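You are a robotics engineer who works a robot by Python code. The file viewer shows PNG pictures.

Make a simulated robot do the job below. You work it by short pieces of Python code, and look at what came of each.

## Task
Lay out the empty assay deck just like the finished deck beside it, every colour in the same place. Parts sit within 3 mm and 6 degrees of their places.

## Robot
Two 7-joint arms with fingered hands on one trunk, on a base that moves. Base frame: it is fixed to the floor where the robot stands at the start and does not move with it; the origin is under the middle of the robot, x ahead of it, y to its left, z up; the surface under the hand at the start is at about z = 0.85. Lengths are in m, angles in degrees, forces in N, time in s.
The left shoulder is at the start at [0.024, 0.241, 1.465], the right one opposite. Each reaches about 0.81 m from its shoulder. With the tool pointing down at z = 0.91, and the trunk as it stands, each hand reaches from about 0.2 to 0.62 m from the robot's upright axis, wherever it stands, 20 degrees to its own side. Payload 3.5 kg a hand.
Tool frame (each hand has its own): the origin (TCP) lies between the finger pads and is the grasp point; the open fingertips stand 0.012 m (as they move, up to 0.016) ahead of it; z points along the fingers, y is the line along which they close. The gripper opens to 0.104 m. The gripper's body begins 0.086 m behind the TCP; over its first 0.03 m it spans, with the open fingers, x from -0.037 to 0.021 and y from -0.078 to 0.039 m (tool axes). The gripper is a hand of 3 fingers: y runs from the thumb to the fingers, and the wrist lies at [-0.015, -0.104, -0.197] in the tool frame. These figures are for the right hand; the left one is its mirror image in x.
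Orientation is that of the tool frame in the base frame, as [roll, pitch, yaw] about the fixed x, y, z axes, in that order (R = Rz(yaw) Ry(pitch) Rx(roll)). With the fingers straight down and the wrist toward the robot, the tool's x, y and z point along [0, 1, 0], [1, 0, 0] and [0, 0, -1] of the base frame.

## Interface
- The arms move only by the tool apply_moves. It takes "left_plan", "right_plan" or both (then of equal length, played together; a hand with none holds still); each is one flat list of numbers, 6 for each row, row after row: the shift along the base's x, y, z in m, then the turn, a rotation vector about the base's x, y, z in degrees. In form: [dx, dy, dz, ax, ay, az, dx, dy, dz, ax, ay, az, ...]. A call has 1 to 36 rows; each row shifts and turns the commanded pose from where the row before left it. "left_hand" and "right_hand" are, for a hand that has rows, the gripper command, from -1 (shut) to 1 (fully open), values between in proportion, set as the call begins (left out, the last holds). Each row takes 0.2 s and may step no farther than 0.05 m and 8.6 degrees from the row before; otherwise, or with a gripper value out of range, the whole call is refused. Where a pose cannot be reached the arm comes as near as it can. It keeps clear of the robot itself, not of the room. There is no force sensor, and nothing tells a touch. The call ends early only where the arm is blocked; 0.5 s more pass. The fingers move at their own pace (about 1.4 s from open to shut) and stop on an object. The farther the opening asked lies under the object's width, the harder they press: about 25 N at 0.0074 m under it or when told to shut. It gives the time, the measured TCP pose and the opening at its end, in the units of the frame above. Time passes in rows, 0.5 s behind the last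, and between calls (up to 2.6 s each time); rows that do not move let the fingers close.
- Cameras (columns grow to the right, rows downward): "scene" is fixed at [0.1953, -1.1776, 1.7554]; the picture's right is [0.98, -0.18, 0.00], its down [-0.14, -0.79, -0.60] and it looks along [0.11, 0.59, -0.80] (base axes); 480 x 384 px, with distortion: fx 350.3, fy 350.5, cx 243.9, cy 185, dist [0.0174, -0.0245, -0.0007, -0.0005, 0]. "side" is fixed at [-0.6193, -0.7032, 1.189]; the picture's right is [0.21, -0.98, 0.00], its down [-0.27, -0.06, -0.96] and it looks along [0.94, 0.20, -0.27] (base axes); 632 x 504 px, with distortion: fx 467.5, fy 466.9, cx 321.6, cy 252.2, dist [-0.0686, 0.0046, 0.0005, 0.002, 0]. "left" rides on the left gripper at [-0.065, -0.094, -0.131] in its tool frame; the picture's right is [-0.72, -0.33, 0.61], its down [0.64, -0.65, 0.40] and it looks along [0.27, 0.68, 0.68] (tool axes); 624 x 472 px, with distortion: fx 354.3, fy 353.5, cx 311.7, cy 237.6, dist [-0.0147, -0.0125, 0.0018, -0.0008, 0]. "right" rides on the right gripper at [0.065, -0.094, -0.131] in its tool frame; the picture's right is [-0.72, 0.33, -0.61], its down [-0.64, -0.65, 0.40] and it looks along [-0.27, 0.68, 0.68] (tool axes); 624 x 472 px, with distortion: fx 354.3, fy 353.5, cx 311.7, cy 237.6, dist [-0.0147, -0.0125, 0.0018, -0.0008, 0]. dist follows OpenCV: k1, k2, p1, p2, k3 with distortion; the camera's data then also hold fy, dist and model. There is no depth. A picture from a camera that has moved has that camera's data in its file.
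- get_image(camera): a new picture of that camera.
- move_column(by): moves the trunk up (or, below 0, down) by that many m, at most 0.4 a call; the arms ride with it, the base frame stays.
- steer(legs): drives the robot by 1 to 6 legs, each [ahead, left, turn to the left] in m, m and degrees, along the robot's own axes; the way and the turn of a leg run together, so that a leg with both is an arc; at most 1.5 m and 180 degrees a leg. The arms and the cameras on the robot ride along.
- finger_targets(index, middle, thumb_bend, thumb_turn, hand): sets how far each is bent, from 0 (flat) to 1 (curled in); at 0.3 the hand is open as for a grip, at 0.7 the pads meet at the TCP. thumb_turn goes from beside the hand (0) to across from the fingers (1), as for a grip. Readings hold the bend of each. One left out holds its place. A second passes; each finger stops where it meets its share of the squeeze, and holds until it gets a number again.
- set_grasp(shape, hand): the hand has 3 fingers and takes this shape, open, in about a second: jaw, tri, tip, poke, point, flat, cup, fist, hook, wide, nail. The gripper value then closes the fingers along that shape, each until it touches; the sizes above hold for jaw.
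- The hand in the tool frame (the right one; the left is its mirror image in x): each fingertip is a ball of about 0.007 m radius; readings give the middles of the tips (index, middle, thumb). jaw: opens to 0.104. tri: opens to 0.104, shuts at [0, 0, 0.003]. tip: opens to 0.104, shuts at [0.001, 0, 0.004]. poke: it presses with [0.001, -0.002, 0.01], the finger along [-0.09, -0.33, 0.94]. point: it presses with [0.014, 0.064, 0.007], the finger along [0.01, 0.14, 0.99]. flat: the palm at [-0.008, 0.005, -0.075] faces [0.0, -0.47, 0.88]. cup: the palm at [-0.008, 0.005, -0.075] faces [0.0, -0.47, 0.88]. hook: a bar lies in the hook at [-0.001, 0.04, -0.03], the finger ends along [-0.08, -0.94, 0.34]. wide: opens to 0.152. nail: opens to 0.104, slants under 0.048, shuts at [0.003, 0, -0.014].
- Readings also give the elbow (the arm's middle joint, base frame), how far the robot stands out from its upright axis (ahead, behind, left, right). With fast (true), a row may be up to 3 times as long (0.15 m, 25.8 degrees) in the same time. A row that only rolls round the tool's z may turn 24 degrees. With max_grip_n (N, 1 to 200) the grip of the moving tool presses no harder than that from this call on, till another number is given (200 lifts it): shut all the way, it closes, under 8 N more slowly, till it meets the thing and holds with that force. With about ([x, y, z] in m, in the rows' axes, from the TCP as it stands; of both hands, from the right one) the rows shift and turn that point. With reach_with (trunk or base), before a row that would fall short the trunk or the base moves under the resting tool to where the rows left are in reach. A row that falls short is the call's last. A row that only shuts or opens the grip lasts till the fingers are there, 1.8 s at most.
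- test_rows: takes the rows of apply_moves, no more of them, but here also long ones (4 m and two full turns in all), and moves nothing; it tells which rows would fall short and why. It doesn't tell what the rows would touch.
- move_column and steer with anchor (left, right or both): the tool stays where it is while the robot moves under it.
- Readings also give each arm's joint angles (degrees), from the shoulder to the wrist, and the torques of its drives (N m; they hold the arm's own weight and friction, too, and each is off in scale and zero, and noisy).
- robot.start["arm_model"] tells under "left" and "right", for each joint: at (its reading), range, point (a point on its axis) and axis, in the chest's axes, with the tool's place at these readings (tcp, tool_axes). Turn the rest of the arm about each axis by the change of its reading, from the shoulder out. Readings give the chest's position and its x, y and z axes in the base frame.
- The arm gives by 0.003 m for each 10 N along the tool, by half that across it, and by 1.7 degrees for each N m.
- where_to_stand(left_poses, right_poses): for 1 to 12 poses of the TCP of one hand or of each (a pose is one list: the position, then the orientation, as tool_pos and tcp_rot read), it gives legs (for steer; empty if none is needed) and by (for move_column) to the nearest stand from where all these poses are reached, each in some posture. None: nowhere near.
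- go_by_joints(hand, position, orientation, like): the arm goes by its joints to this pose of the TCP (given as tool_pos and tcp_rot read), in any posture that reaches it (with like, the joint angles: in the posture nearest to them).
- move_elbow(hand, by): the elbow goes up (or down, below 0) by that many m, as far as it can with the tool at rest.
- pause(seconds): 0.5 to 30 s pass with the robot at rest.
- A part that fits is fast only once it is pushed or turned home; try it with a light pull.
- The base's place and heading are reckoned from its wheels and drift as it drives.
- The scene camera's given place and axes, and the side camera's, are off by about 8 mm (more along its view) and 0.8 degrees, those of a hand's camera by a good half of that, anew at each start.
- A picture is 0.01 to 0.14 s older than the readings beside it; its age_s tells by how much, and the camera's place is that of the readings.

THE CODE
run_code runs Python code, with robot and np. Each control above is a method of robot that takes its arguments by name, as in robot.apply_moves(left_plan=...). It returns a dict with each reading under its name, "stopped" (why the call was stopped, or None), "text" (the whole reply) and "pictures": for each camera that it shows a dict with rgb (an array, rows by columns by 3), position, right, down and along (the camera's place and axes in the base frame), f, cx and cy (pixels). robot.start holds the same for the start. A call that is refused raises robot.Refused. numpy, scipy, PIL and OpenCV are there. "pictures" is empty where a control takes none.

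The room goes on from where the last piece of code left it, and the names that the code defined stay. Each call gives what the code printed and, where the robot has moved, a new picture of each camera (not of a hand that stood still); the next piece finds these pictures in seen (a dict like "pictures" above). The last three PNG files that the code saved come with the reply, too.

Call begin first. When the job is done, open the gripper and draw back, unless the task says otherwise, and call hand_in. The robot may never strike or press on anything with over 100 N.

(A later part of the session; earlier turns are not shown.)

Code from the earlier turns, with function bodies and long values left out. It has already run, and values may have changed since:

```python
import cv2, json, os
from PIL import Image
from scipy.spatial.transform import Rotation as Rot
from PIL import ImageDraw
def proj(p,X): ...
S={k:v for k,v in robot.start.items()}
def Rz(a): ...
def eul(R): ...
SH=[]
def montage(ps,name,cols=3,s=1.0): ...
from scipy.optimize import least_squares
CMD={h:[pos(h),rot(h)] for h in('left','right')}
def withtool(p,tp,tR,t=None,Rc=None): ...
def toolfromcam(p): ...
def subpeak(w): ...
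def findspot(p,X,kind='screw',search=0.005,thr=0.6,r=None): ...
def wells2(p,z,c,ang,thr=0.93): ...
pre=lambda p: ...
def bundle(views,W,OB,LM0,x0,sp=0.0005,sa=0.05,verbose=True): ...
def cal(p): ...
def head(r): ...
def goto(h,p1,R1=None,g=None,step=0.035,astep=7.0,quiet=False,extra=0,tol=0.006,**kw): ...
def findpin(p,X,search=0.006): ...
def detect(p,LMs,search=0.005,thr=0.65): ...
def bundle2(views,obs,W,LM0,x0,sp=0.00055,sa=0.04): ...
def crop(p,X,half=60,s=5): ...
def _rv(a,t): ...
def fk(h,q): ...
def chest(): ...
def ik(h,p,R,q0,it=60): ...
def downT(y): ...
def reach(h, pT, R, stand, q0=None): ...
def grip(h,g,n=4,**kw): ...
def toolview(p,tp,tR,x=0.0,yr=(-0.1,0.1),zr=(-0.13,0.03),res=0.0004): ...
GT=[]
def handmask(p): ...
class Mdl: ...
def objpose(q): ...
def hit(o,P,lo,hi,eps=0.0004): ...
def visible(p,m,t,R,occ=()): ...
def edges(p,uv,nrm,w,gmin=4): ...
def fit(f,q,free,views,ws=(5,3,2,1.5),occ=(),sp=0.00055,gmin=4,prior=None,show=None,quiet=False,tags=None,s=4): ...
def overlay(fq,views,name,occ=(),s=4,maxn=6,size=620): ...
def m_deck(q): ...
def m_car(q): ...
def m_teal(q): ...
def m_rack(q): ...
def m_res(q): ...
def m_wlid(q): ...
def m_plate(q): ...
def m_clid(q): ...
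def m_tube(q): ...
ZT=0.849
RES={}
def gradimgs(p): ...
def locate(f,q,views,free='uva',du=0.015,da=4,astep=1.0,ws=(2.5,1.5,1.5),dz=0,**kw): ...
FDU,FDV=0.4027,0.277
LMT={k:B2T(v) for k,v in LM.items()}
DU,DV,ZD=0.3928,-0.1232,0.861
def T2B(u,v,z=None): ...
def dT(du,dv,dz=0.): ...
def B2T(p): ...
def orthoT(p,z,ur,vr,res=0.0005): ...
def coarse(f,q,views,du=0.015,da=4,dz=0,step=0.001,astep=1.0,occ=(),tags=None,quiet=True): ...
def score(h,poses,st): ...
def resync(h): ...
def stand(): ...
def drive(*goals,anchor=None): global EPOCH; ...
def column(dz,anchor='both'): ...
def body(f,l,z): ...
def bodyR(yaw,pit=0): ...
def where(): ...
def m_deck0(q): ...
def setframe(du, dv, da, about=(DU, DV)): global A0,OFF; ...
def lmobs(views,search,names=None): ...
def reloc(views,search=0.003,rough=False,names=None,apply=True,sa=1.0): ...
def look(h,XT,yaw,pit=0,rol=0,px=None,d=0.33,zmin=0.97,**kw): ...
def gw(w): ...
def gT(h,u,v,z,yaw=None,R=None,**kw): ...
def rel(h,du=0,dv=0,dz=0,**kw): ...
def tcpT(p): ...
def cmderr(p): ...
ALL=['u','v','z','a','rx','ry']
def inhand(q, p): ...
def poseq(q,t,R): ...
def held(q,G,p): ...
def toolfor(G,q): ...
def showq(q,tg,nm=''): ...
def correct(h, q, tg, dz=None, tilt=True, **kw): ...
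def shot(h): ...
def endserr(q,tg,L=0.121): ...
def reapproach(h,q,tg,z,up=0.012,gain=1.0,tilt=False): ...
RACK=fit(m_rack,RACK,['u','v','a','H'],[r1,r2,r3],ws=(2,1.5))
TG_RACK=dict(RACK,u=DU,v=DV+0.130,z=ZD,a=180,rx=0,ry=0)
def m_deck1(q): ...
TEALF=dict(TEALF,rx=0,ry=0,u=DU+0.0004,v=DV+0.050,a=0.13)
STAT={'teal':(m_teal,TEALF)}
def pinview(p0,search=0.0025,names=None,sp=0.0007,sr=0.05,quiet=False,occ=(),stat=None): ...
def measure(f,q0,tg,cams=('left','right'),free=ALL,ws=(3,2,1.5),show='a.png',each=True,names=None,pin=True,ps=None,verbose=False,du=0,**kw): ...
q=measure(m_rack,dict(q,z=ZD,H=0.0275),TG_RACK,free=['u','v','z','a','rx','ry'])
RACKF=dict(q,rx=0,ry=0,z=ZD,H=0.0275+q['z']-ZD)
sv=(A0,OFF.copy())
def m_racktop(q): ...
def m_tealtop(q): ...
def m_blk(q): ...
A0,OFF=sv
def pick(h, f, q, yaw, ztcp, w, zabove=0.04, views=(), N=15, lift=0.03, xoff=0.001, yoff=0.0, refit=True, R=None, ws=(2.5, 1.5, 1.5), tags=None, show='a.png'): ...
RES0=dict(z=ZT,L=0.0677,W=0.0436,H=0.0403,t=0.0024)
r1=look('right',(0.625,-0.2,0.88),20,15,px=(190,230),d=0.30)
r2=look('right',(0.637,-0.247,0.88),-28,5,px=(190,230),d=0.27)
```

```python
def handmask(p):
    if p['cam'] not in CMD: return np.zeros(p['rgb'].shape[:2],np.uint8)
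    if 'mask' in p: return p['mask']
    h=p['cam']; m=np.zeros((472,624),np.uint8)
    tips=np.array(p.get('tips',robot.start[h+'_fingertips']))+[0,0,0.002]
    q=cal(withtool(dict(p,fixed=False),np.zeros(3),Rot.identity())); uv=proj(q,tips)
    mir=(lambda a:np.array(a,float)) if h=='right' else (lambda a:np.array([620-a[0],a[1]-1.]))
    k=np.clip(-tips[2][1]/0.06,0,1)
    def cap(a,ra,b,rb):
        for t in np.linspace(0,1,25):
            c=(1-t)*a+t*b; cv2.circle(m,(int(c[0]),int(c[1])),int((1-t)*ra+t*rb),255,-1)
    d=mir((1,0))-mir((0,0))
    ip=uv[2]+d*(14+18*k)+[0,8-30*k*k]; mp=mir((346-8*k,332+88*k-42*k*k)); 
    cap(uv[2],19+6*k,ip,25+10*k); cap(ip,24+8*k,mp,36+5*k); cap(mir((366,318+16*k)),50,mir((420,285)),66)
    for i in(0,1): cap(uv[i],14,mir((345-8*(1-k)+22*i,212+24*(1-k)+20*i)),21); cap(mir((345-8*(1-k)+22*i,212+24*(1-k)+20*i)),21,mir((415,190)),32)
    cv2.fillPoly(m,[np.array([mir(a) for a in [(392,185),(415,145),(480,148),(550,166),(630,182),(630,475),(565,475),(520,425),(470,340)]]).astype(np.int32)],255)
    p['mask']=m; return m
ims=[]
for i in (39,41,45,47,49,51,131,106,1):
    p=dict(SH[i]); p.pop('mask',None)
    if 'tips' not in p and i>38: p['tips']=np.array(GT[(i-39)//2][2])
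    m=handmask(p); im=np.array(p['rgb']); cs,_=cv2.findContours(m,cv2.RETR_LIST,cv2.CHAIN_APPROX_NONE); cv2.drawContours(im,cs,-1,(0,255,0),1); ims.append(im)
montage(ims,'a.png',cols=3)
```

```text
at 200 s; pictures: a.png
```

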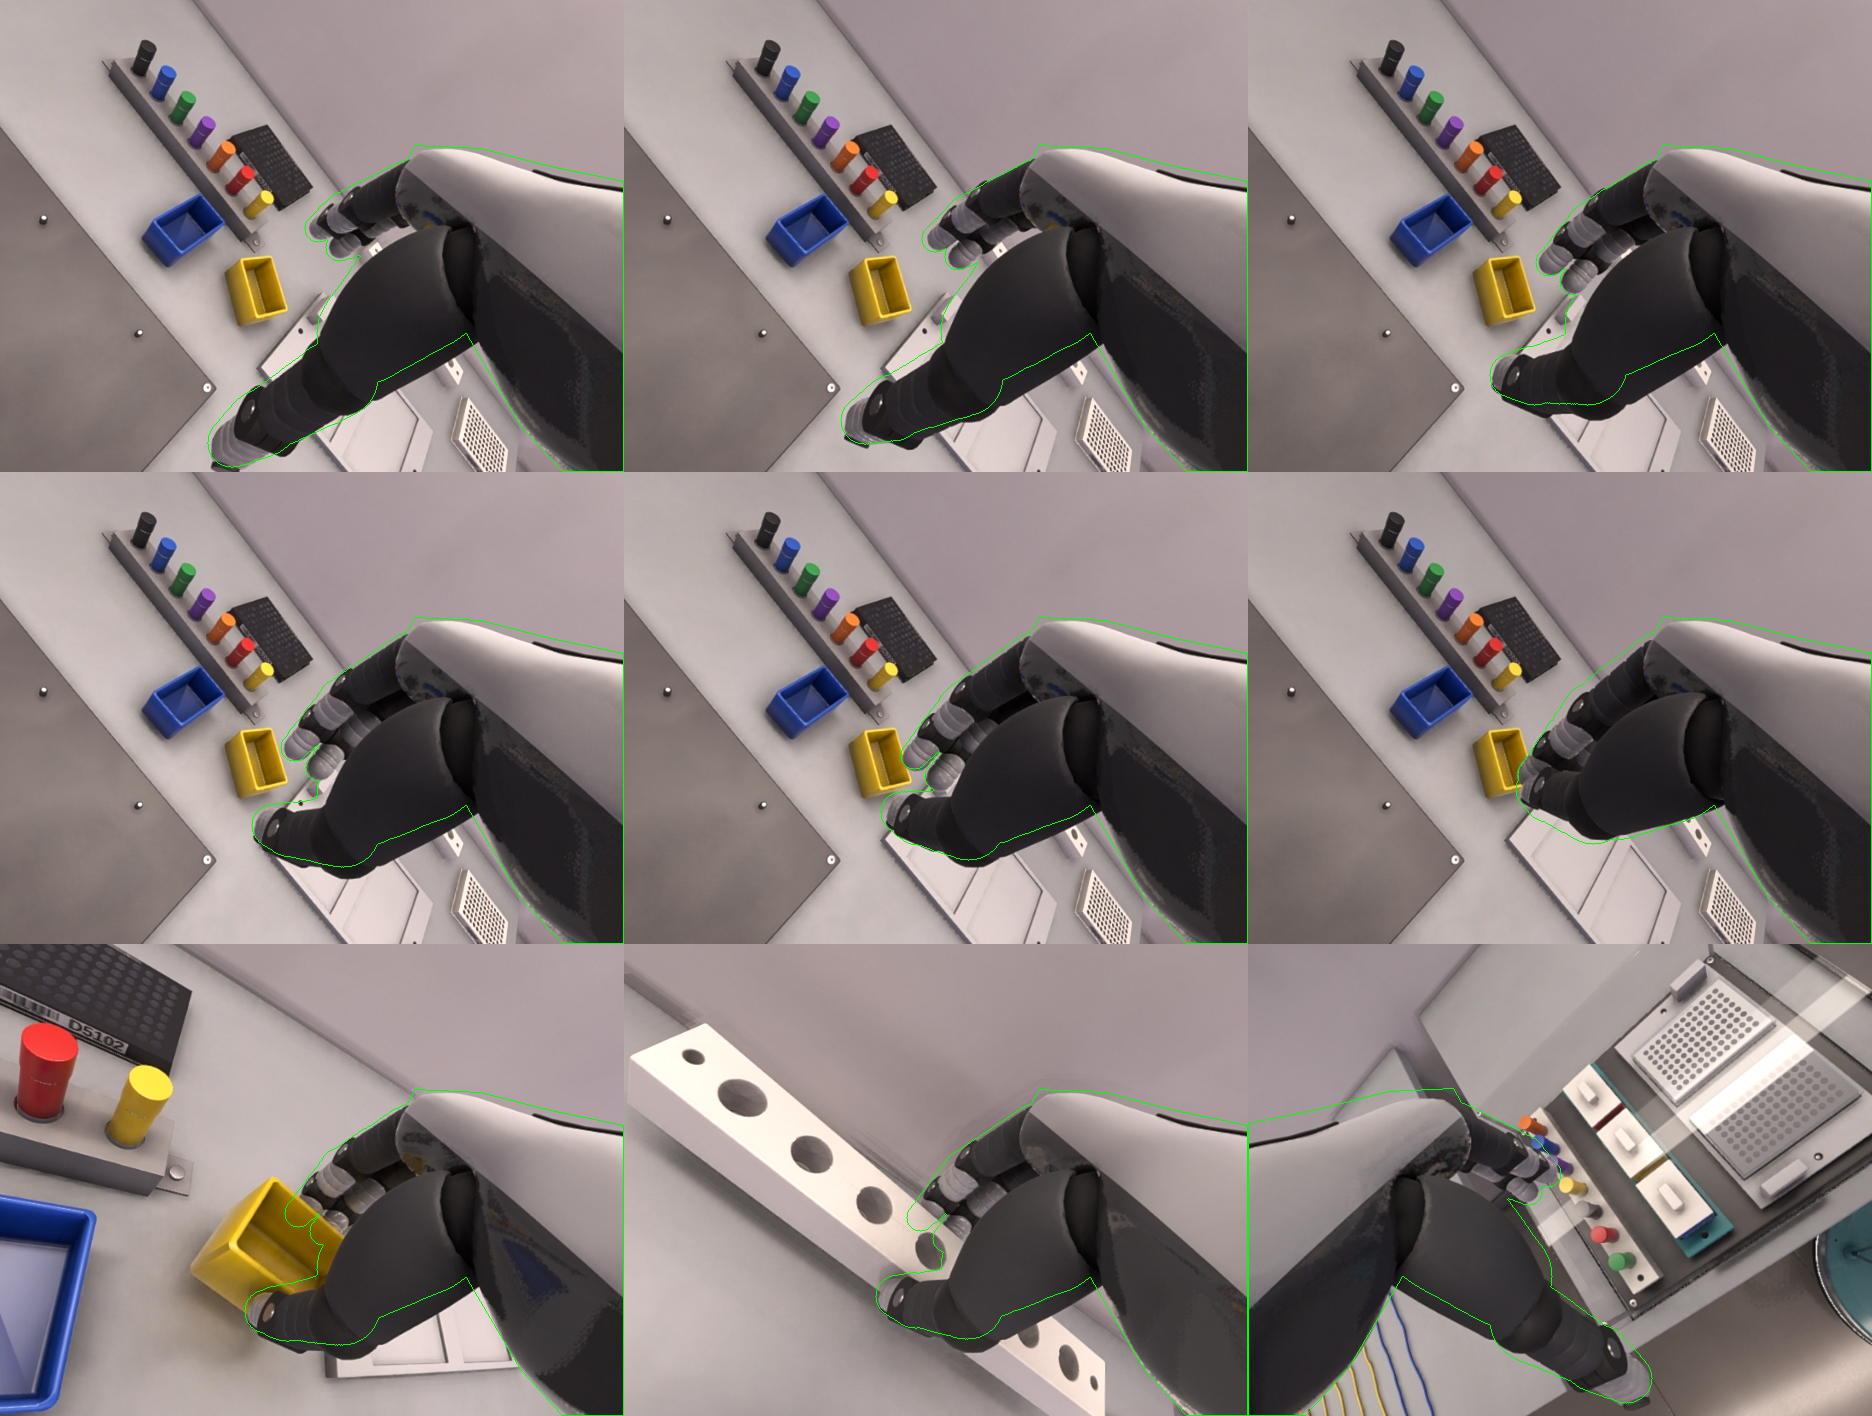

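```python
def handmask(p):
    if p['cam'] not in CMD: return np.zeros(p['rgb'].shape[:2],np.uint8)
    if 'mask' in p: return p['mask']
    h=p['cam']; m=np.zeros((472,624),np.uint8)
    tips=np.array(p.get('tips',robot.start[h+'_fingertips']))+[0,0,0.002]
    q=cal(withtool(dict(p,fixed=False),np.zeros(3),Rot.identity())); uv=proj(q,tips)
    mir=(lambda a:np.array(a,float)) if h=='right' else (lambda a:np.array([620-a[0],a[1]+2.]))
    k=np.clip(-tips[2][1]/0.06,0,1)
    def cap(a,ra,b,rb):
        for t in np.linspace(0,1,25):
            c=(1-t)*a+t*b; cv2.circle(m,(int(c[0]),int(c[1])),int((1-t)*ra+t*rb),255,-1)
    d=mir((1,0))-mir((0,0)); sh=4*k*(1-k)
    ip=uv[2]+d*(16+16*k)+[0,10-30*k*k+6*sh]; mp=mir((348-8*k,332+88*k-42*k*k+11*sh))
    cap(uv[2]+[0,4],20+6*k,ip,25+10*k); cap(ip,25+8*k,mp,37+5*k); cap(mir((372,326+10*k+8*sh)),50,mir((432,292)),66)
    for i in(0,1):
        kn=mir((345-8*(1-k)+22*i,212+24*(1-k)+20*i))
        if not HOLD.get(h): cap(uv[i],14,kn,21)
        cap(kn,19,mir((415,190)),32)
    cv2.fillPoly(m,[np.array([mir(a) for a in [(392,185),(415,145),(480,148),(550,166),(630,182),(630,475),(565,475),(520,425),(470,350)]]).astype(np.int32)],255)
    p['mask']=m; return m
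HOLD={'right':True}
class Mdl2(Mdl):
    def __init__(s): super().__init__(); s.cyl=[]
    def sil(s,a,b,r,n1=(0,0,0),n2=(0,0,0),n=6,tag='s'):
        for sg in(-1,1):
            i=len(s.tag); s.seg(a,b,n1,n2,n,tag); s.cyl.append((i,i+n,sg*r))
    def done(s):
        super().done(); s.C=np.zeros(len(s.P))
        for i,j,r in s.cyl: s.C[i:j]=r
        return s
def lpts(m,o):
    C=getattr(m,'C',None)
    if C is None: return m.P,None
    n=np.cross(m.T,m.P-o); n/=np.linalg.norm(n,axis=1,keepdims=True)+1e-12
    return m.P+C[:,None]*n,n*np.sign(C)[:,None]
def wpts(m,t,R,cam): return t+R.apply(lpts(m,R.inv().apply(cam-t))[0])
def visible(p,m,t,R,occ=()):
    o=R.inv().apply(p['position']-t); Pl,n=lpts(m,o); d=o-Pl; d/=np.linalg.norm(d,axis=1,keepdims=True)
    v=((m.N[:,:3]*d).sum(1)>0.18)|((m.N[:,3:]*d).sum(1)>0.18); c=np.zeros(len(v),bool)
    if n is not None:
        c=m.C!=0; v[c]=(((m.N[:,:3]*n).sum(1)>=0)&((m.N[:,3:]*n).sum(1)>=0))[c]
    for lo,hi in m.solids: v&=~hit(o,Pl,lo,hi)|c
    W=t+R.apply(Pl)
    for f,q in occ:
        t2,R2=objpose(q); Ri=R2.inv()
        for lo,hi in f(q).solids: v&=~hit(Ri.apply(p['position']-t2),Ri.apply(W-t2),lo,hi,q.get('eps',-0.001))
    uv=proj(p,W); H,Wd=p['rgb'].shape[:2]
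    v&=(uv[:,0]>4)&(uv[:,0]<Wd-5)&(uv[:,1]>4)&(uv[:,1]<H-5)
    ii=np.clip(uv.astype(int),0,[Wd-1,H-1]); v&=handmask(p)[ii[:,1],ii[:,0]]==0
    return v
def fit(f,q,free,views,ws=(5,3,2,1.5),occ=(),sp=0.00055,gmin=4,prior=None,show=None,quiet=False,tags=None,s=4):
    q=dict(q); V=[cal(p) for p in views]; nv=len(V); e=np.zeros((nv,3)); q0=dict(q)
    for p,v in zip(views,V): v['mask']=handmask(p)
    scale=np.array([1. if k in('a','rx','ry') else 0.001 for k in free])
    for w in ws:
        m=f(q); t,R=objpose(q); data=[]
        for k,p in enumerate(V):
            pp=dict(p,position=p['position']+e[k]); vis=visible(pp,m,t,R,occ)
            if tags is not None: vis&=tags(m.tag)
            idx=np.where(vis)[0]
            if len(idx)==0: data.append(None); continue
            W=wpts(m,t,R,pp['position'])[idx]; uv=proj(pp,W); tg=proj(pp,W+1e-4*R.apply(m.T[idx]))-uv; tg/=np.linalg.norm(tg,axis=1,keepdims=True)+1e-12
            nr=tg[:,::-1]*[1,-1]; d,ok,b=edges(p,uv,nr,w,gmin)
            data.append((idx[ok],(uv+d[:,None]*nr)[ok],nr[ok],np.clip(b[ok]/20,0.3,1)**0.5,len(idx)))
        kk=max(1.,w/1.5)
        def res(x,raw=False):
            qq=dict(q); qq.update({k:q[k]+x[i]*scale[i] for i,k in enumerate(free)}); mm=f(qq); tt,RR=objpose(qq)
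            ee=x[len(free):].reshape(-1,3)*0.001; r=[]
            for k,dd in enumerate(data):
                if dd is None or len(dd[0])==0: r.append(np.zeros(0)); continue
                rr=((proj(V[k],wpts(mm,tt,RR,V[k]['position'])[dd[0]]-ee[k])-dd[1])*dd[2]).sum(1)
                if not raw: rr=rr*dd[3]/0.35; rr=np.sign(rr)*kk*np.sqrt(np.log1p((rr/kk)**2))
                r.append(rr)
            if raw: return r
            r.append((ee/sp).ravel())
            r.append(np.array([(qq[k]-q0[k])/((prior or {}).get(k,30*scale[i])) for i,k in enumerate(free)]))
            return np.concatenate(r)
        so=least_squares(res,np.r_[np.zeros(len(free)),e.ravel()*1000],max_nfev=20)
        rr=res(so.x,True); q.update({k:q[k]+so.x[i]*scale[i] for i,k in enumerate(free)}); e=so.x[len(free):].reshape(-1,3)*0.001
    allr=np.concatenate(rr); sd=np.sqrt(np.diag(np.linalg.pinv(so.jac.T@so.jac)))
    q['_n']=len(allr); q['_in']=float(np.mean(np.abs(allr)<0.7)) if len(allr) else 0; q['_e']=e; q['_sd']=sd[:len(free)]; q.pop('_v',None)
    if not quiet: print(' '.join(f"{k}={q[k]/scale[i]:.2f}({sd[i]:.2f})" for i,k in enumerate(free)),f"| n={len(allr)}/{sum(d[4] for d in data if d)} in={q['_in']:.2f} med={np.median(np.abs(allr)):.2f} emax={np.abs(e).max()*1000:.1f}")
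    if show: overlay([(f,q)],[dict(p,position=p['position']+e[k],fixed=True) for k,p in enumerate(V)],show,occ=occ,tags=tags)
    return q
def overlay(fq,views,name,occ=(),maxn=6,size=620,tags=None,pad=14):
    ims=[]
    for p0 in views[:maxn]:
        p=cal(p0); p['mask']=handmask(p0); U=[];Al=[]
        for f,q in fq:
            m=f(q); t,R=objpose(q); uv=proj(p,wpts(m,t,R,p['position'])); v=visible(p,m,t,R,occ)
            if tags is not None: v&=tags(m.tag)
            U.append(uv[v]); Al.append(uv)
        U=np.vstack(U); Al=np.vstack(Al); H,W=p['rgb'].shape[:2]; Al=np.clip(Al[Al[:,0]>-5000],0,[W,H])
        if len(Al)==0: continue
        lo=np.floor(Al.min(0)-pad).astype(int); hi=np.ceil(Al.max(0)+pad).astype(int); k=min(size/(hi-lo).max(),8)
        im=Image.fromarray(np.asarray(p['rgb'])).crop((*lo,*hi)); im=im.resize((int(im.width*k),int(im.height*k)),Image.BICUBIC); d=ImageDraw.Draw(im)
        for a in (U-lo+0.5)*[im.width/(hi-lo)[0],im.height/(hi-lo)[1]]: d.ellipse([a[0]-1.2,a[1]-1.2,a[0]+1.2,a[1]+1.2],fill=(255,0,255))
        d.text((3,3),str(p.get('id')),fill=(255,255,0)); ims.append(np.asarray(im))
    montage(ims,name,cols=min(3,len(ims)))
def coarse(f,q,views,du=0.015,da=4,dz=0,step=0.001,astep=1.0,occ=(),tags=None,quiet=True):
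    m=f(q); t,R=objpose(q); best=(-1,None); V=[]
    for p0 in views:
        p=cal(p0); p['mask']=handmask(p0); vis=visible(p,m,t,R,occ)
        if tags is not None: vis&=tags(m.tag)
        if vis.sum()>2: V.append((p,vis,gradimgs(p0)))
    o=np.arange(-du,du+1e-9,step); OT=np.array([(a,b,0) for a in o for b in o]); O=Rz(A0).apply(OT)
    for z in (np.arange(-dz,dz+1e-9,step) if dz else [0]):
      for a in (np.arange(-da,da+1e-9,astep) if da else [0]):
        qq=dict(q,a=q['a']+a,z=q['z']+z); t,R=objpose(qq); sc=np.zeros(len(O))
        for p,vis,(gx,gy) in V:
            W=wpts(m,t,R,p['position'])[vis]; uv0=proj(p,W); tg=proj(p,W+1e-4*R.apply(m.T[vis]))-uv0; tg/=np.linalg.norm(tg,axis=1,keepdims=True)+1e-12
            uv=proj(p,W[None]+O[:,None]).astype(np.float32)
            g=cv2.remap(gx,uv[...,0],uv[...,1],cv2.INTER_LINEAR)*tg[None,:,1,None]-cv2.remap(gy,uv[...,0],uv[...,1],cv2.INTER_LINEAR)*tg[None,:,0,None]
            sc+=np.sqrt(np.linalg.norm(g,axis=2)).sum(1)
        i=sc.argmax()
        if sc[i]>best[0]: best=(sc[i],dict(qq,u=q['u']+OT[i,0],v=q['v']+OT[i,1]))
    if not quiet: print('coarse',[round(best[1][k]-q[k],4) for k in 'uvza'])
    return best[1]
def m_res(q):
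    m=Mdl2(); L,W,H,rc,rb=q['L'],q['W'],q['H'],q['rc'],q['rb']
    m.box((0,0),L,W,0,H,(16,10),bot=False)
    m.rect((0,0),L-2*q['t'],W-2*q['t'],H,None,(14,9),'i')
    Lb,Wb=L-q['tp'],W-q['tp']
    for i in(-1,1):
        for j in(-1,1): m.sil((i*(Lb/2-rc),j*(Wb/2-rc),0.002),(i*(L/2-rc),j*(W/2-rc),H),rc,(i,0,0),(0,j,0),10,'v')
        m.sil((-Lb/2,i*(Wb/2-rb),rb),(Lb/2,i*(Wb/2-rb),rb),rb,(0,i,0),(0,0,-1),14,'b'); m.sil((i*(Lb/2-rb),-Wb/2,rb),(i*(Lb/2-rb),Wb/2,rb),rb,(i,0,0),(0,0,-1),9,'b')
    return m.done()
RES0.update(rc=0.003,rb=0.0015,tp=0.0)
for i in (129,130,131): SH[i].pop('mask')
qq=fit(m_res,dict(RES['yellow'],**RES0),['u','v','a','L','W','H','t','rc','rb','tp'],[r1,r2,SH[129],SH[130]],ws=(2.5,2,1.5),show='a.png')
RES0.update({k:qq[k] for k in('L','W','H','t','rc','rb','tp')})
PRI=dict(rx=1.5,ry=2,a=1.5,u=.002,v=.002,z=.001)
q2=fit(m_res,dict(qq,z=ZT+0.03,rx=0,ry=0),ALL,[SH[131]],ws=(3,2,1.5),prior=PRI,show='b.png'); G=inhand(q2,SH[131]); print('G',np.round(G[0]*1000,1),eul(G[1]))
```

```text
u=636.61(0.41) v=-247.30(0.38) a=62.27(0.06) L=67.24(0.27) W=43.25(0.18) H=41.79(0.80) t=2.44(0.03) rc=3.84(0.24) rb=2.48(1.26) tp=-0.68(0.16) | n=460/460 in=0.98 med=0.12 emax=0.9
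u=635.97(0.54) v=-246.98(0.54) z=879.90(0.50) a=62.15(0.13) rx=-0.12(0.10) ry=0.11(0.10) | n=82/82 in=0.99 med=0.10 emax=0.3
G [-1.1 -0.9 32.9] [179.88, 0.04, 0.27]
at 200 s; pictures: a.png, b.png
```

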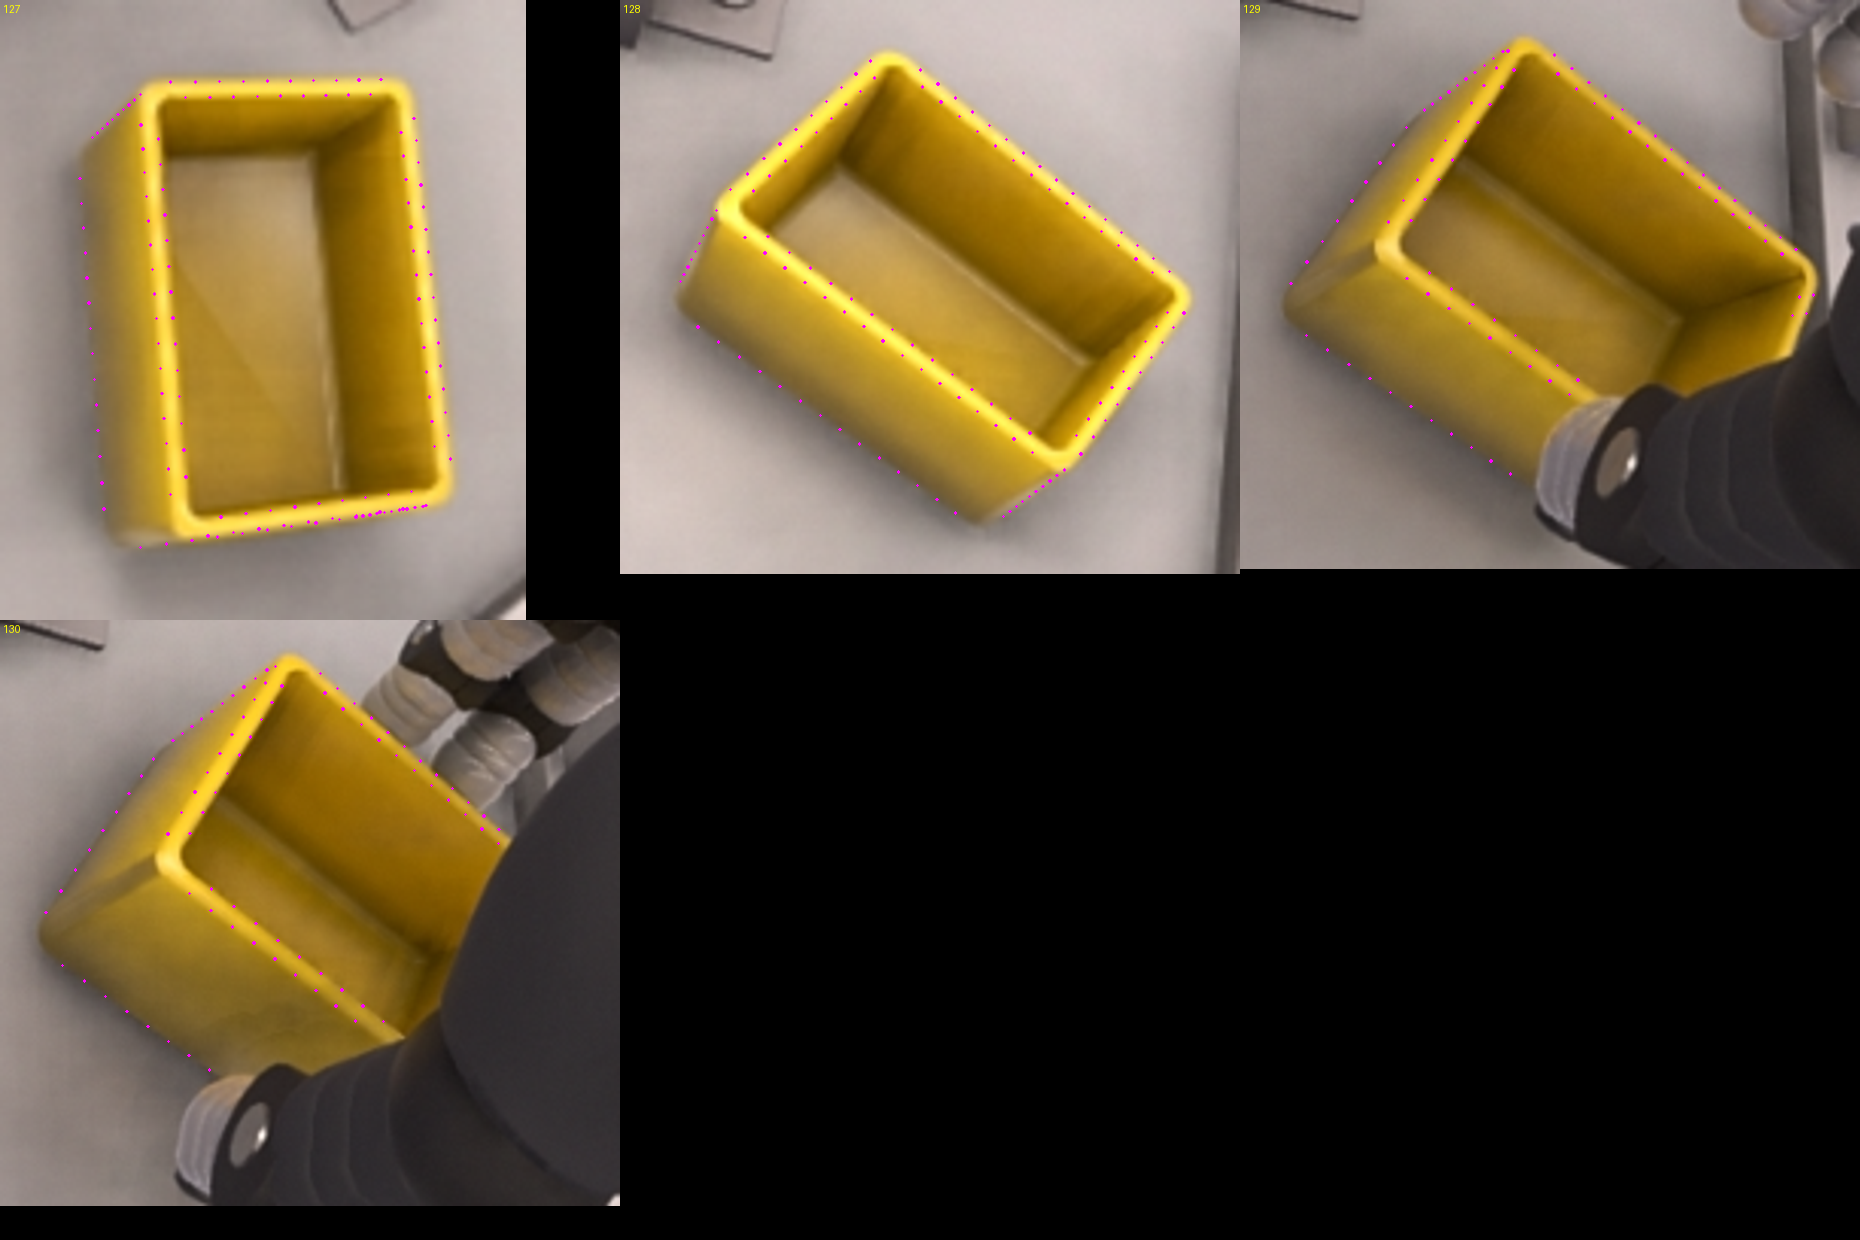

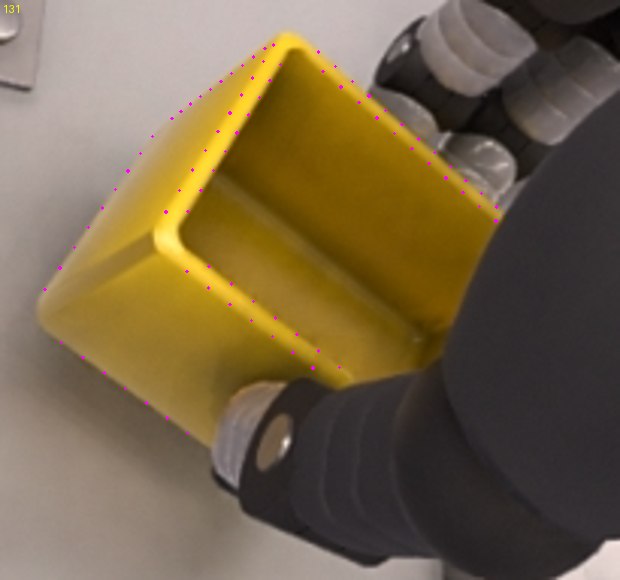

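```python
def onpart(Q,x,y,**kw):
    d=Rz(Q['a']).apply([x,y,0]); return dict(u=Q['u']+d[0],v=Q['v']+d[1],**kw)
def regrip(h,f,q,G,ws=(3,2,1.5),tags=None,prior=None,show=None):
    p=shot(h); q1=held(q,G,p); q1=fit(f,q1,ALL,[p],ws=ws,prior=prior or PRI,quiet=True,tags=tags,show=show); G=inhand(q1,p)
    print('G',np.round(G[0]*1000,1),eul(G[1]),'n',q1['_n'],round(q1['_in'],2)); return G
ZF=0.869
TG=dict(RES0,**onpart(TEALF,0,0,z=ZF,a=180+TEALF['a'],rx=0,ry=0))
rel('right',dz=0.06,step=0.02,quiet=True)
p1,R1=toolfor(G,dict(TG,z=0.93)); goto('right',p1+[0,0,0.01],R1)
l1=look('left',(0.385,-0.073,0.88),-20,10,0,px=(470,190),d=0.42,zmin=1.04)
G=regrip('right',m_res,TG,G)
p1,R1=toolfor(G,dict(TG,z=0.8825)); goto('right',p1,R1,step=0.01)
q=measure(m_res,dict(TG,z=0.8825),TG,verbose=True,prior=PRI); print(cmderr(SH[-1]))
```

```text
right err mm [0.4 0.1 0.4] deg [0.04 0.03 0.09] w 0.0373
G [-1.  -0.6 33.2] [179.71, 0.25, 0.18] n 82 0.94
right err mm [-1.2 -1.4  0.7] deg [0.41 0.2  0.09] w 0.0372
pin left [ 0.42  0.7   0.09 -0.05  0.02 -0.03] fFR:0.4 eFL:0.1 cNR:0.1 eNL:0.1 edges 253 0.22
pin right [-0.11 -0.35  0.08 -0.   -0.    0.03]  edges 196 0.21
  left n63 1.00 off mm: du -0.06 dv 0.11 dz 14.51  da 1.19 rx -0.23 ry -0.20
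  right n81 0.89 off mm: du -0.17 dv -0.12 dz 14.79  da 1.32 rx 0.21 ry -0.48
fit n143 0.93 off mm: du -0.21 dv -0.05 dz 14.78  da 1.25 rx 0.12 ry -0.41
(array([-0.2, -0.7,  0.9]), array([0.22, 0.35, 0.06]))
at 208 s; pictures: scene, right, left, side, a.png
```

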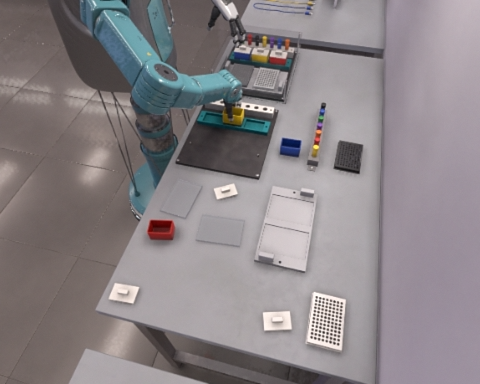

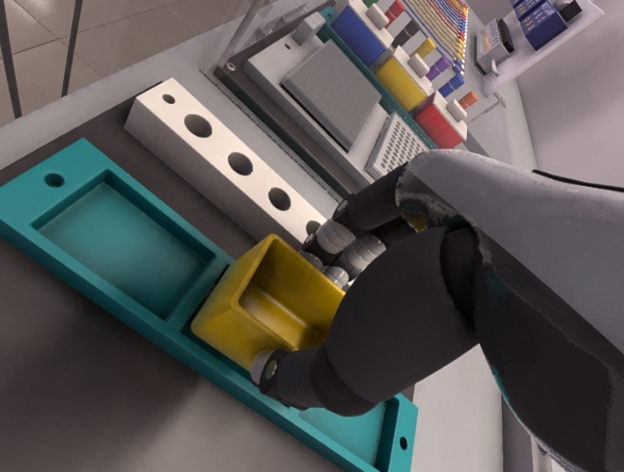

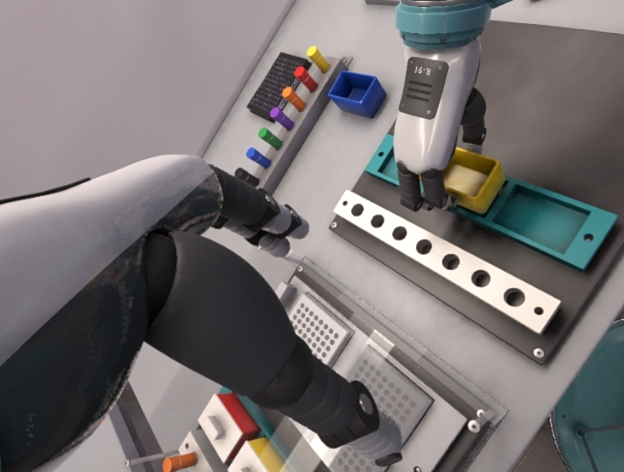

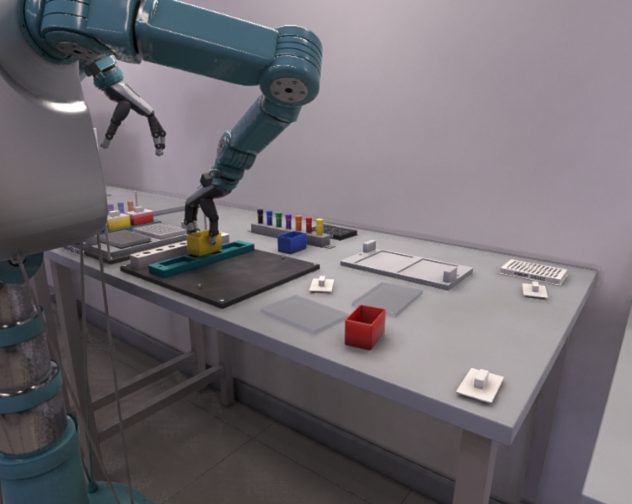

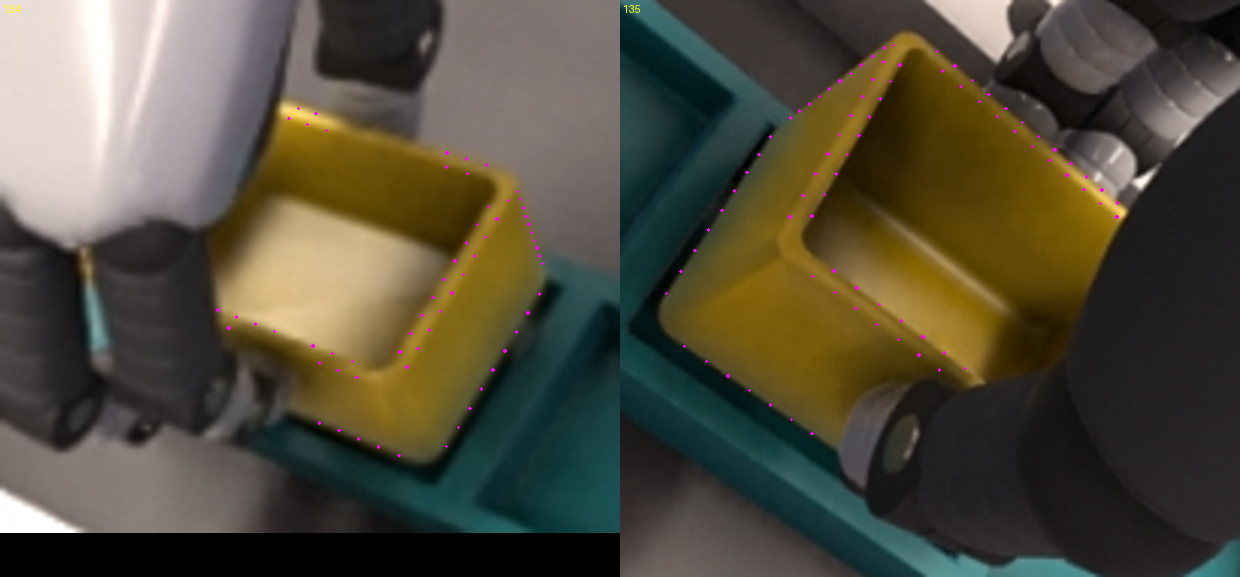

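```python
def nudge(h,q,tg,dz,gain=0.7,step=0.0025,tilt=False):
    t=dict(tg); da=(tg['a']-q['a']+90)%180-90
    t['u']=q['u']+gain*(tg['u']-q['u']); t['v']=q['v']+gain*(tg['v']-q['v']); t['a']=q['a']+gain*da
    r=correct(h,q,t,dz=dz,tilt=tilt,step=step,quiet=True)
    return dict(q,u=t['u'],v=t['v'],a=t['a'],z=q['z']+dz,**(dict(rx=0,ry=0) if tilt else {}))
q=measure(m_res,nudge('right',q,TG,-0.003),TG,prior=PRI,each=False,show=None)
q=measure(m_res,nudge('right',q,TG,-0.006),TG,prior=PRI,each=False,occ=[(m_teal,TEALF)],tags=lambda t:t!='b'); print(cmderr(SH[-1]))
```

```text
fit n144 0.91 off mm: du 0.31 dv 0.22 dz 12.09  da 0.42 rx 0.11 ry -0.35
fit n101 0.78 off mm: du 1.59 dv 0.47 dz 6.38  da 0.51 rx -0.11 ry 1.82
(array([ 0.2, -0.4,  0.8]), array([ 0.4 ,  0.07, -0.04]))
at 209 s; pictures: scene, right, side, a.png
```

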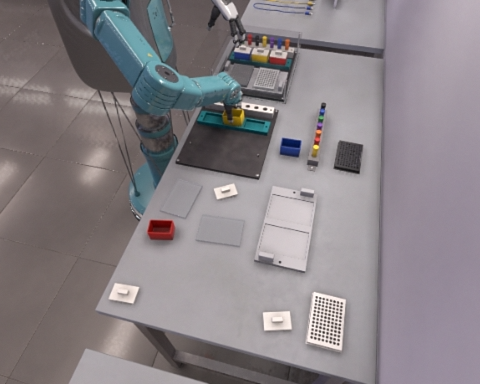

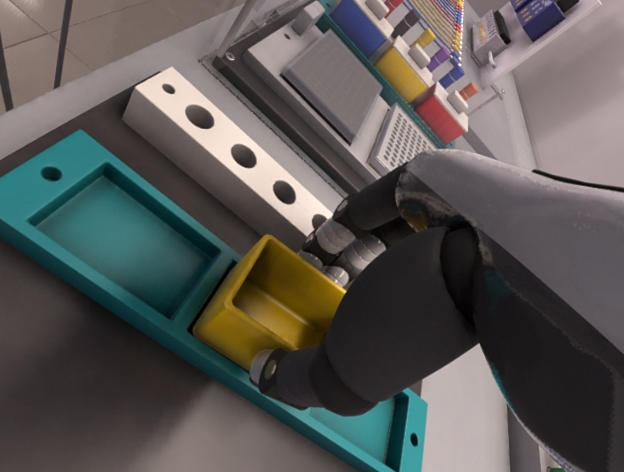

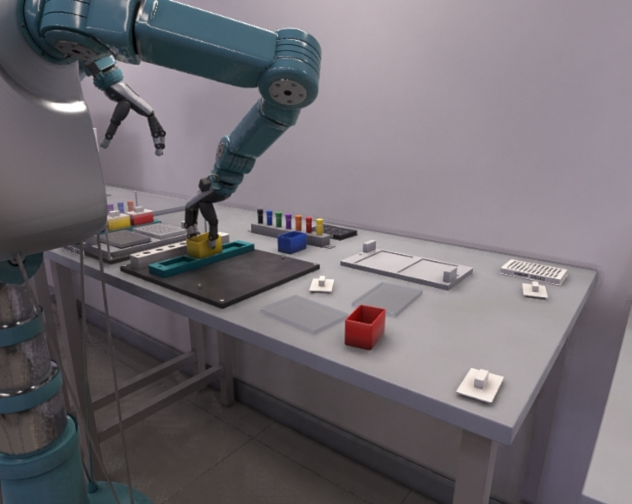

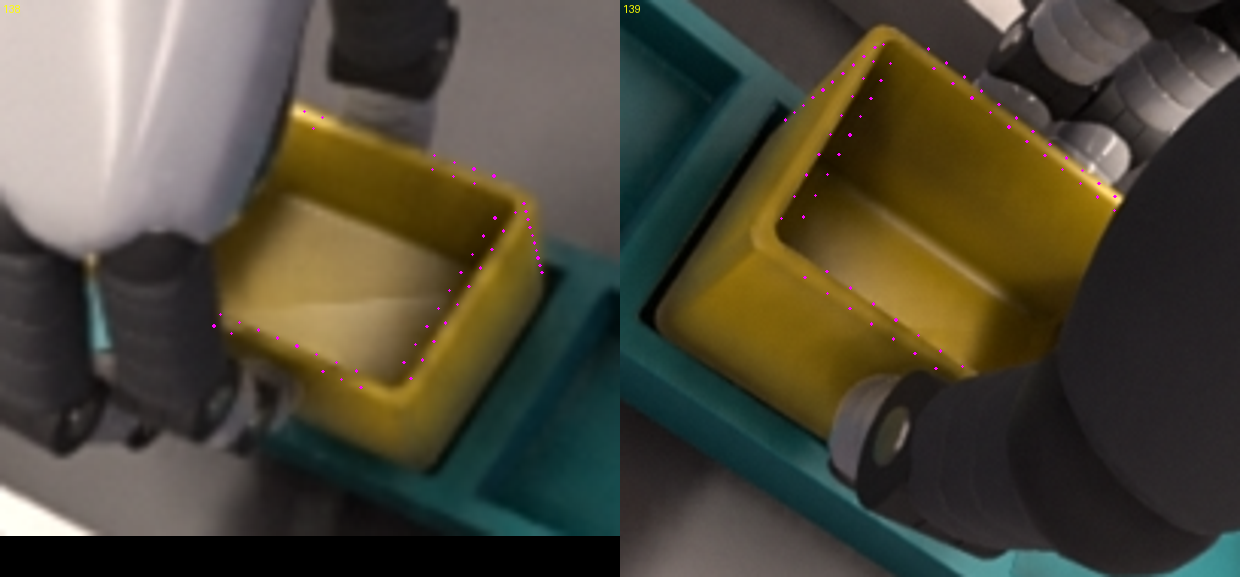

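```python
for ry in(2,4,6):
    qq=measure(m_res,dict(q,ry=ry,u=TG['u']+0.0012),TG,ps=SH[-2:],prior=dict(PRI,ry=5),each=False,tags=lambda t:t!='b',ws=(2,1.5,1.5),show='a.png' if ry==4 else None)
print(TEALF['pl'],TEALF['pw'],TEALF['px'])
def m_pock(q):
    m=Mdl(); m.rect((0,0),q['pl'],q['pw'],0,None,(14,10),'n'); m.rect((0,0),q['pl'],q['pw'],-q['d'],'in',(14,10),'f'); return m.done()
vs=[pinview(SH[i],quiet=True) for i in (134,135,136,137)]
qp=fit(m_pock,dict(onpart(TEALF,-0.077,0,z=0.8785,a=0),pl=0.07,pw=0.046,d=0.0095),['u','v','z','pl','pw','d'],vs,ws=(2.5,1.5,1.5),sp=0.0002,show='b.png'); print(onpart(TEALF,-0.077,0))
```

```text
fit n101 0.80 off mm: du 1.62 dv 0.49 dz 6.42  da 0.51 rx -0.15 ry 1.84
fit n121 0.94 off mm: du 1.94 dv 0.38 dz 6.96  da 0.08 rx 0.02 ry 5.19
fit n104 0.95 off mm: du 1.97 dv 0.12 dz 7.21  da -0.40 rx 0.14 ry 5.75
0.0700327749585874 0.04630191432975828 0.07686495035154312
u=316.11(0.11) v=-73.27(0.11) z=878.26(0.25) pl=70.04(0.10) pw=46.16(0.08) d=12.11(0.11) | n=266/288 in=0.88 med=0.13 emax=0.1
{'u': np.float64(0.31620019819923917), 'v': np.float64(-0.07337470730822467)}
at 209 s; pictures: a.png, b.png
```

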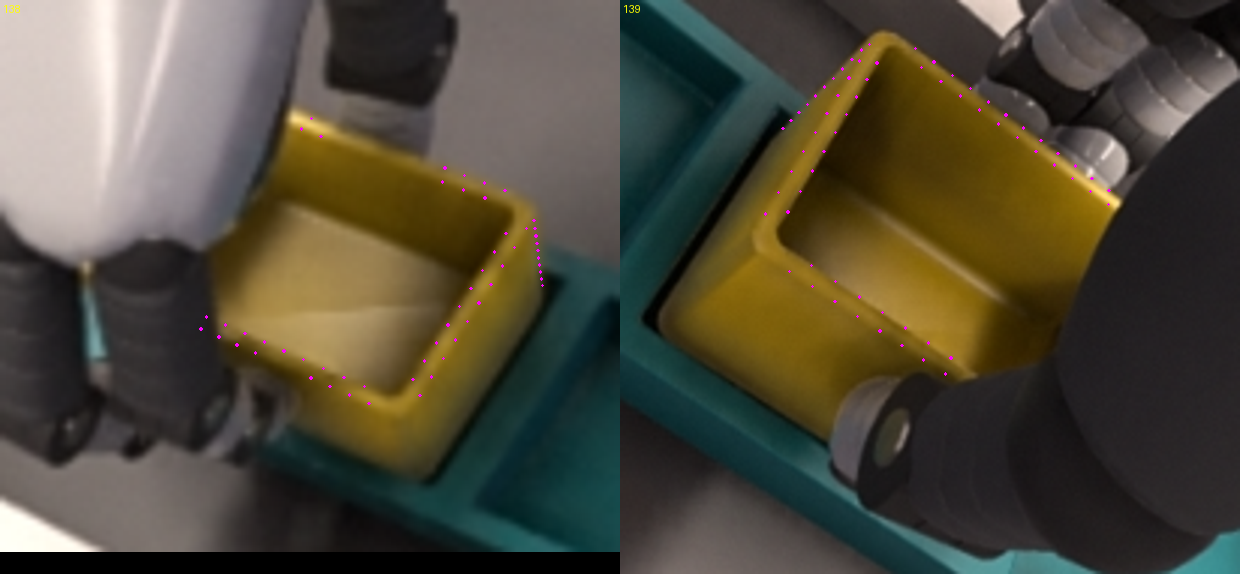

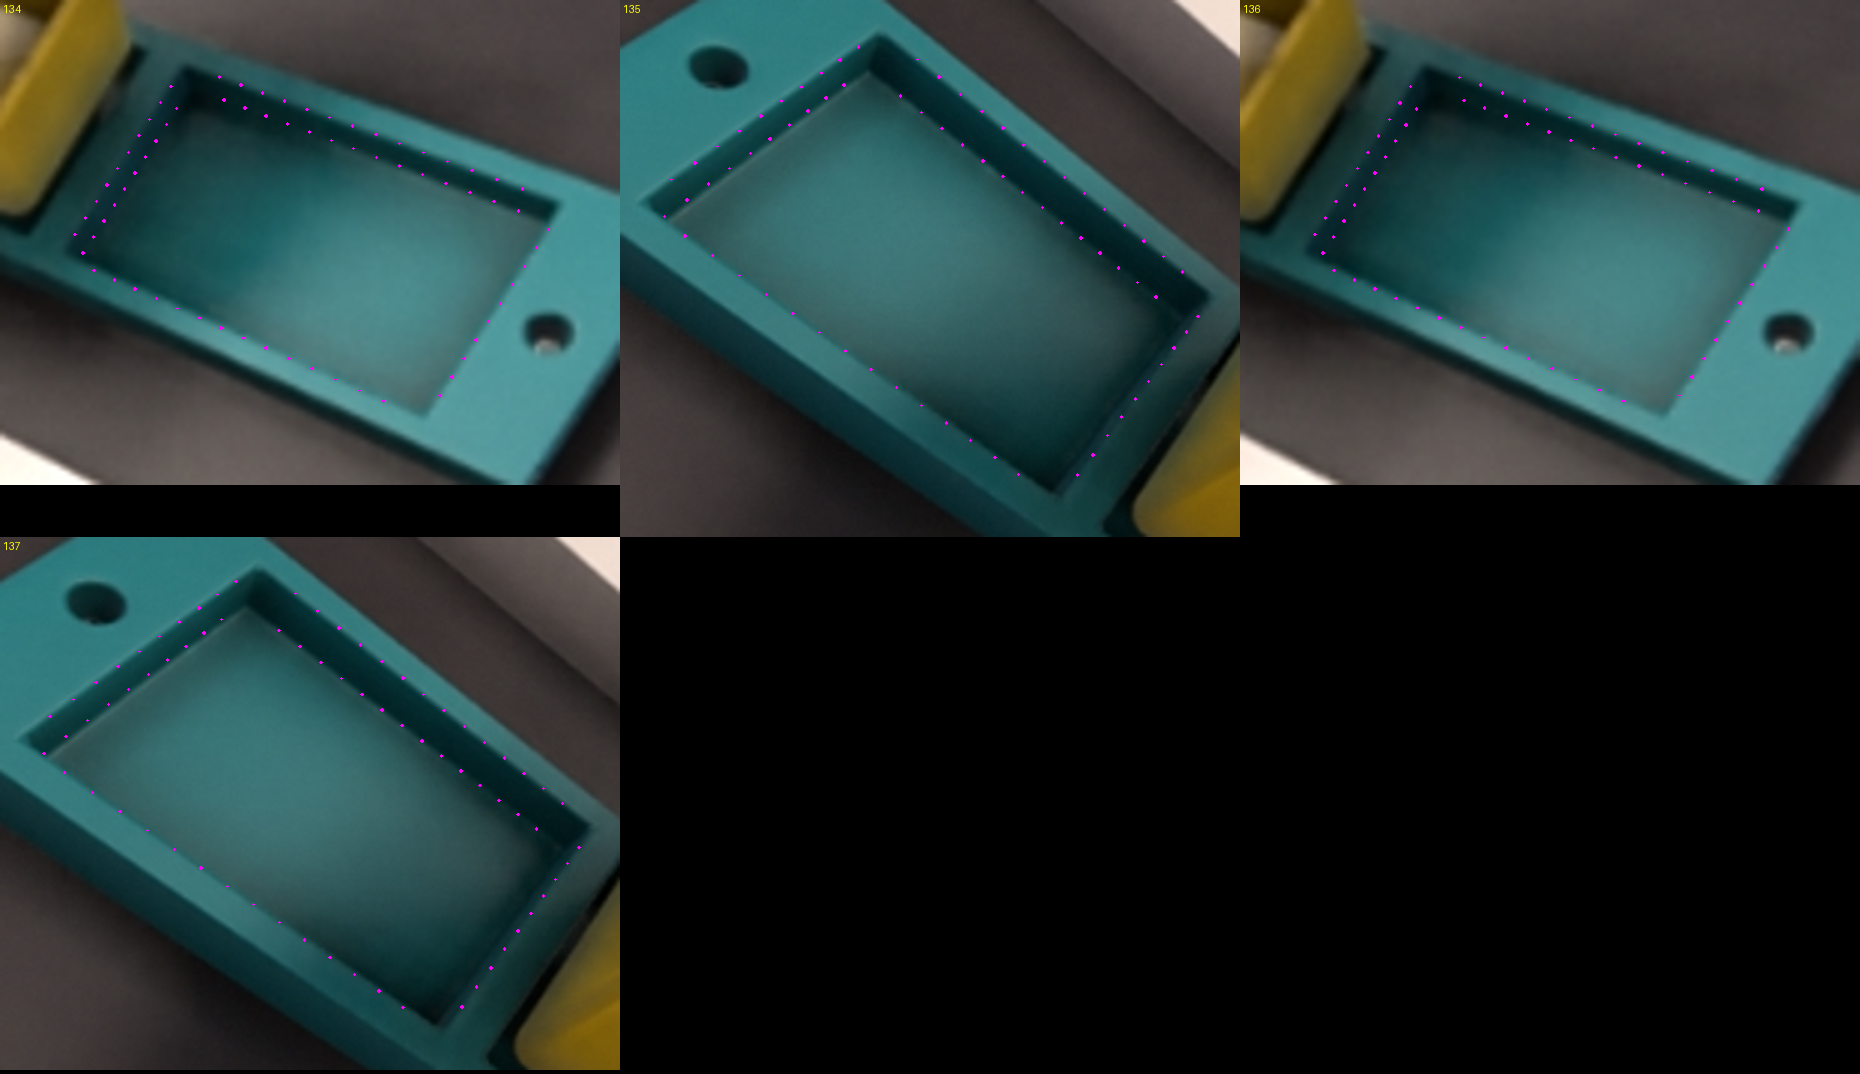

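```python
ZF=0.8665; TG['z']=ZF; nb=lambda t:t!='b'
q=measure(m_res,dict(q,ry=5.3,u=TG['u']+0.002),TG,ps=SH[-2:],prior=dict(PRI,ry=5),each=False,tags=nb,ws=(2,1.5,1.5),show=None)
rel('right',du=-0.0025,dv=-0.0003,step=0.0013,quiet=True)
q=measure(m_res,dict(q,u=q['u']-0.002),TG,prior=dict(PRI,ry=5),each=False,tags=nb,ws=(2,1.5,1.5))
```

```text
fit n121 0.94 off mm: du 1.96 dv 0.38 dz 9.46  da 0.07 rx 0.01 ry 5.20
fit n104 0.83 off mm: du -0.19 dv -1.31 dz 8.99  da 0.48 rx 2.37 ry 3.80
at 210 s; pictures: scene, side, a.png
```

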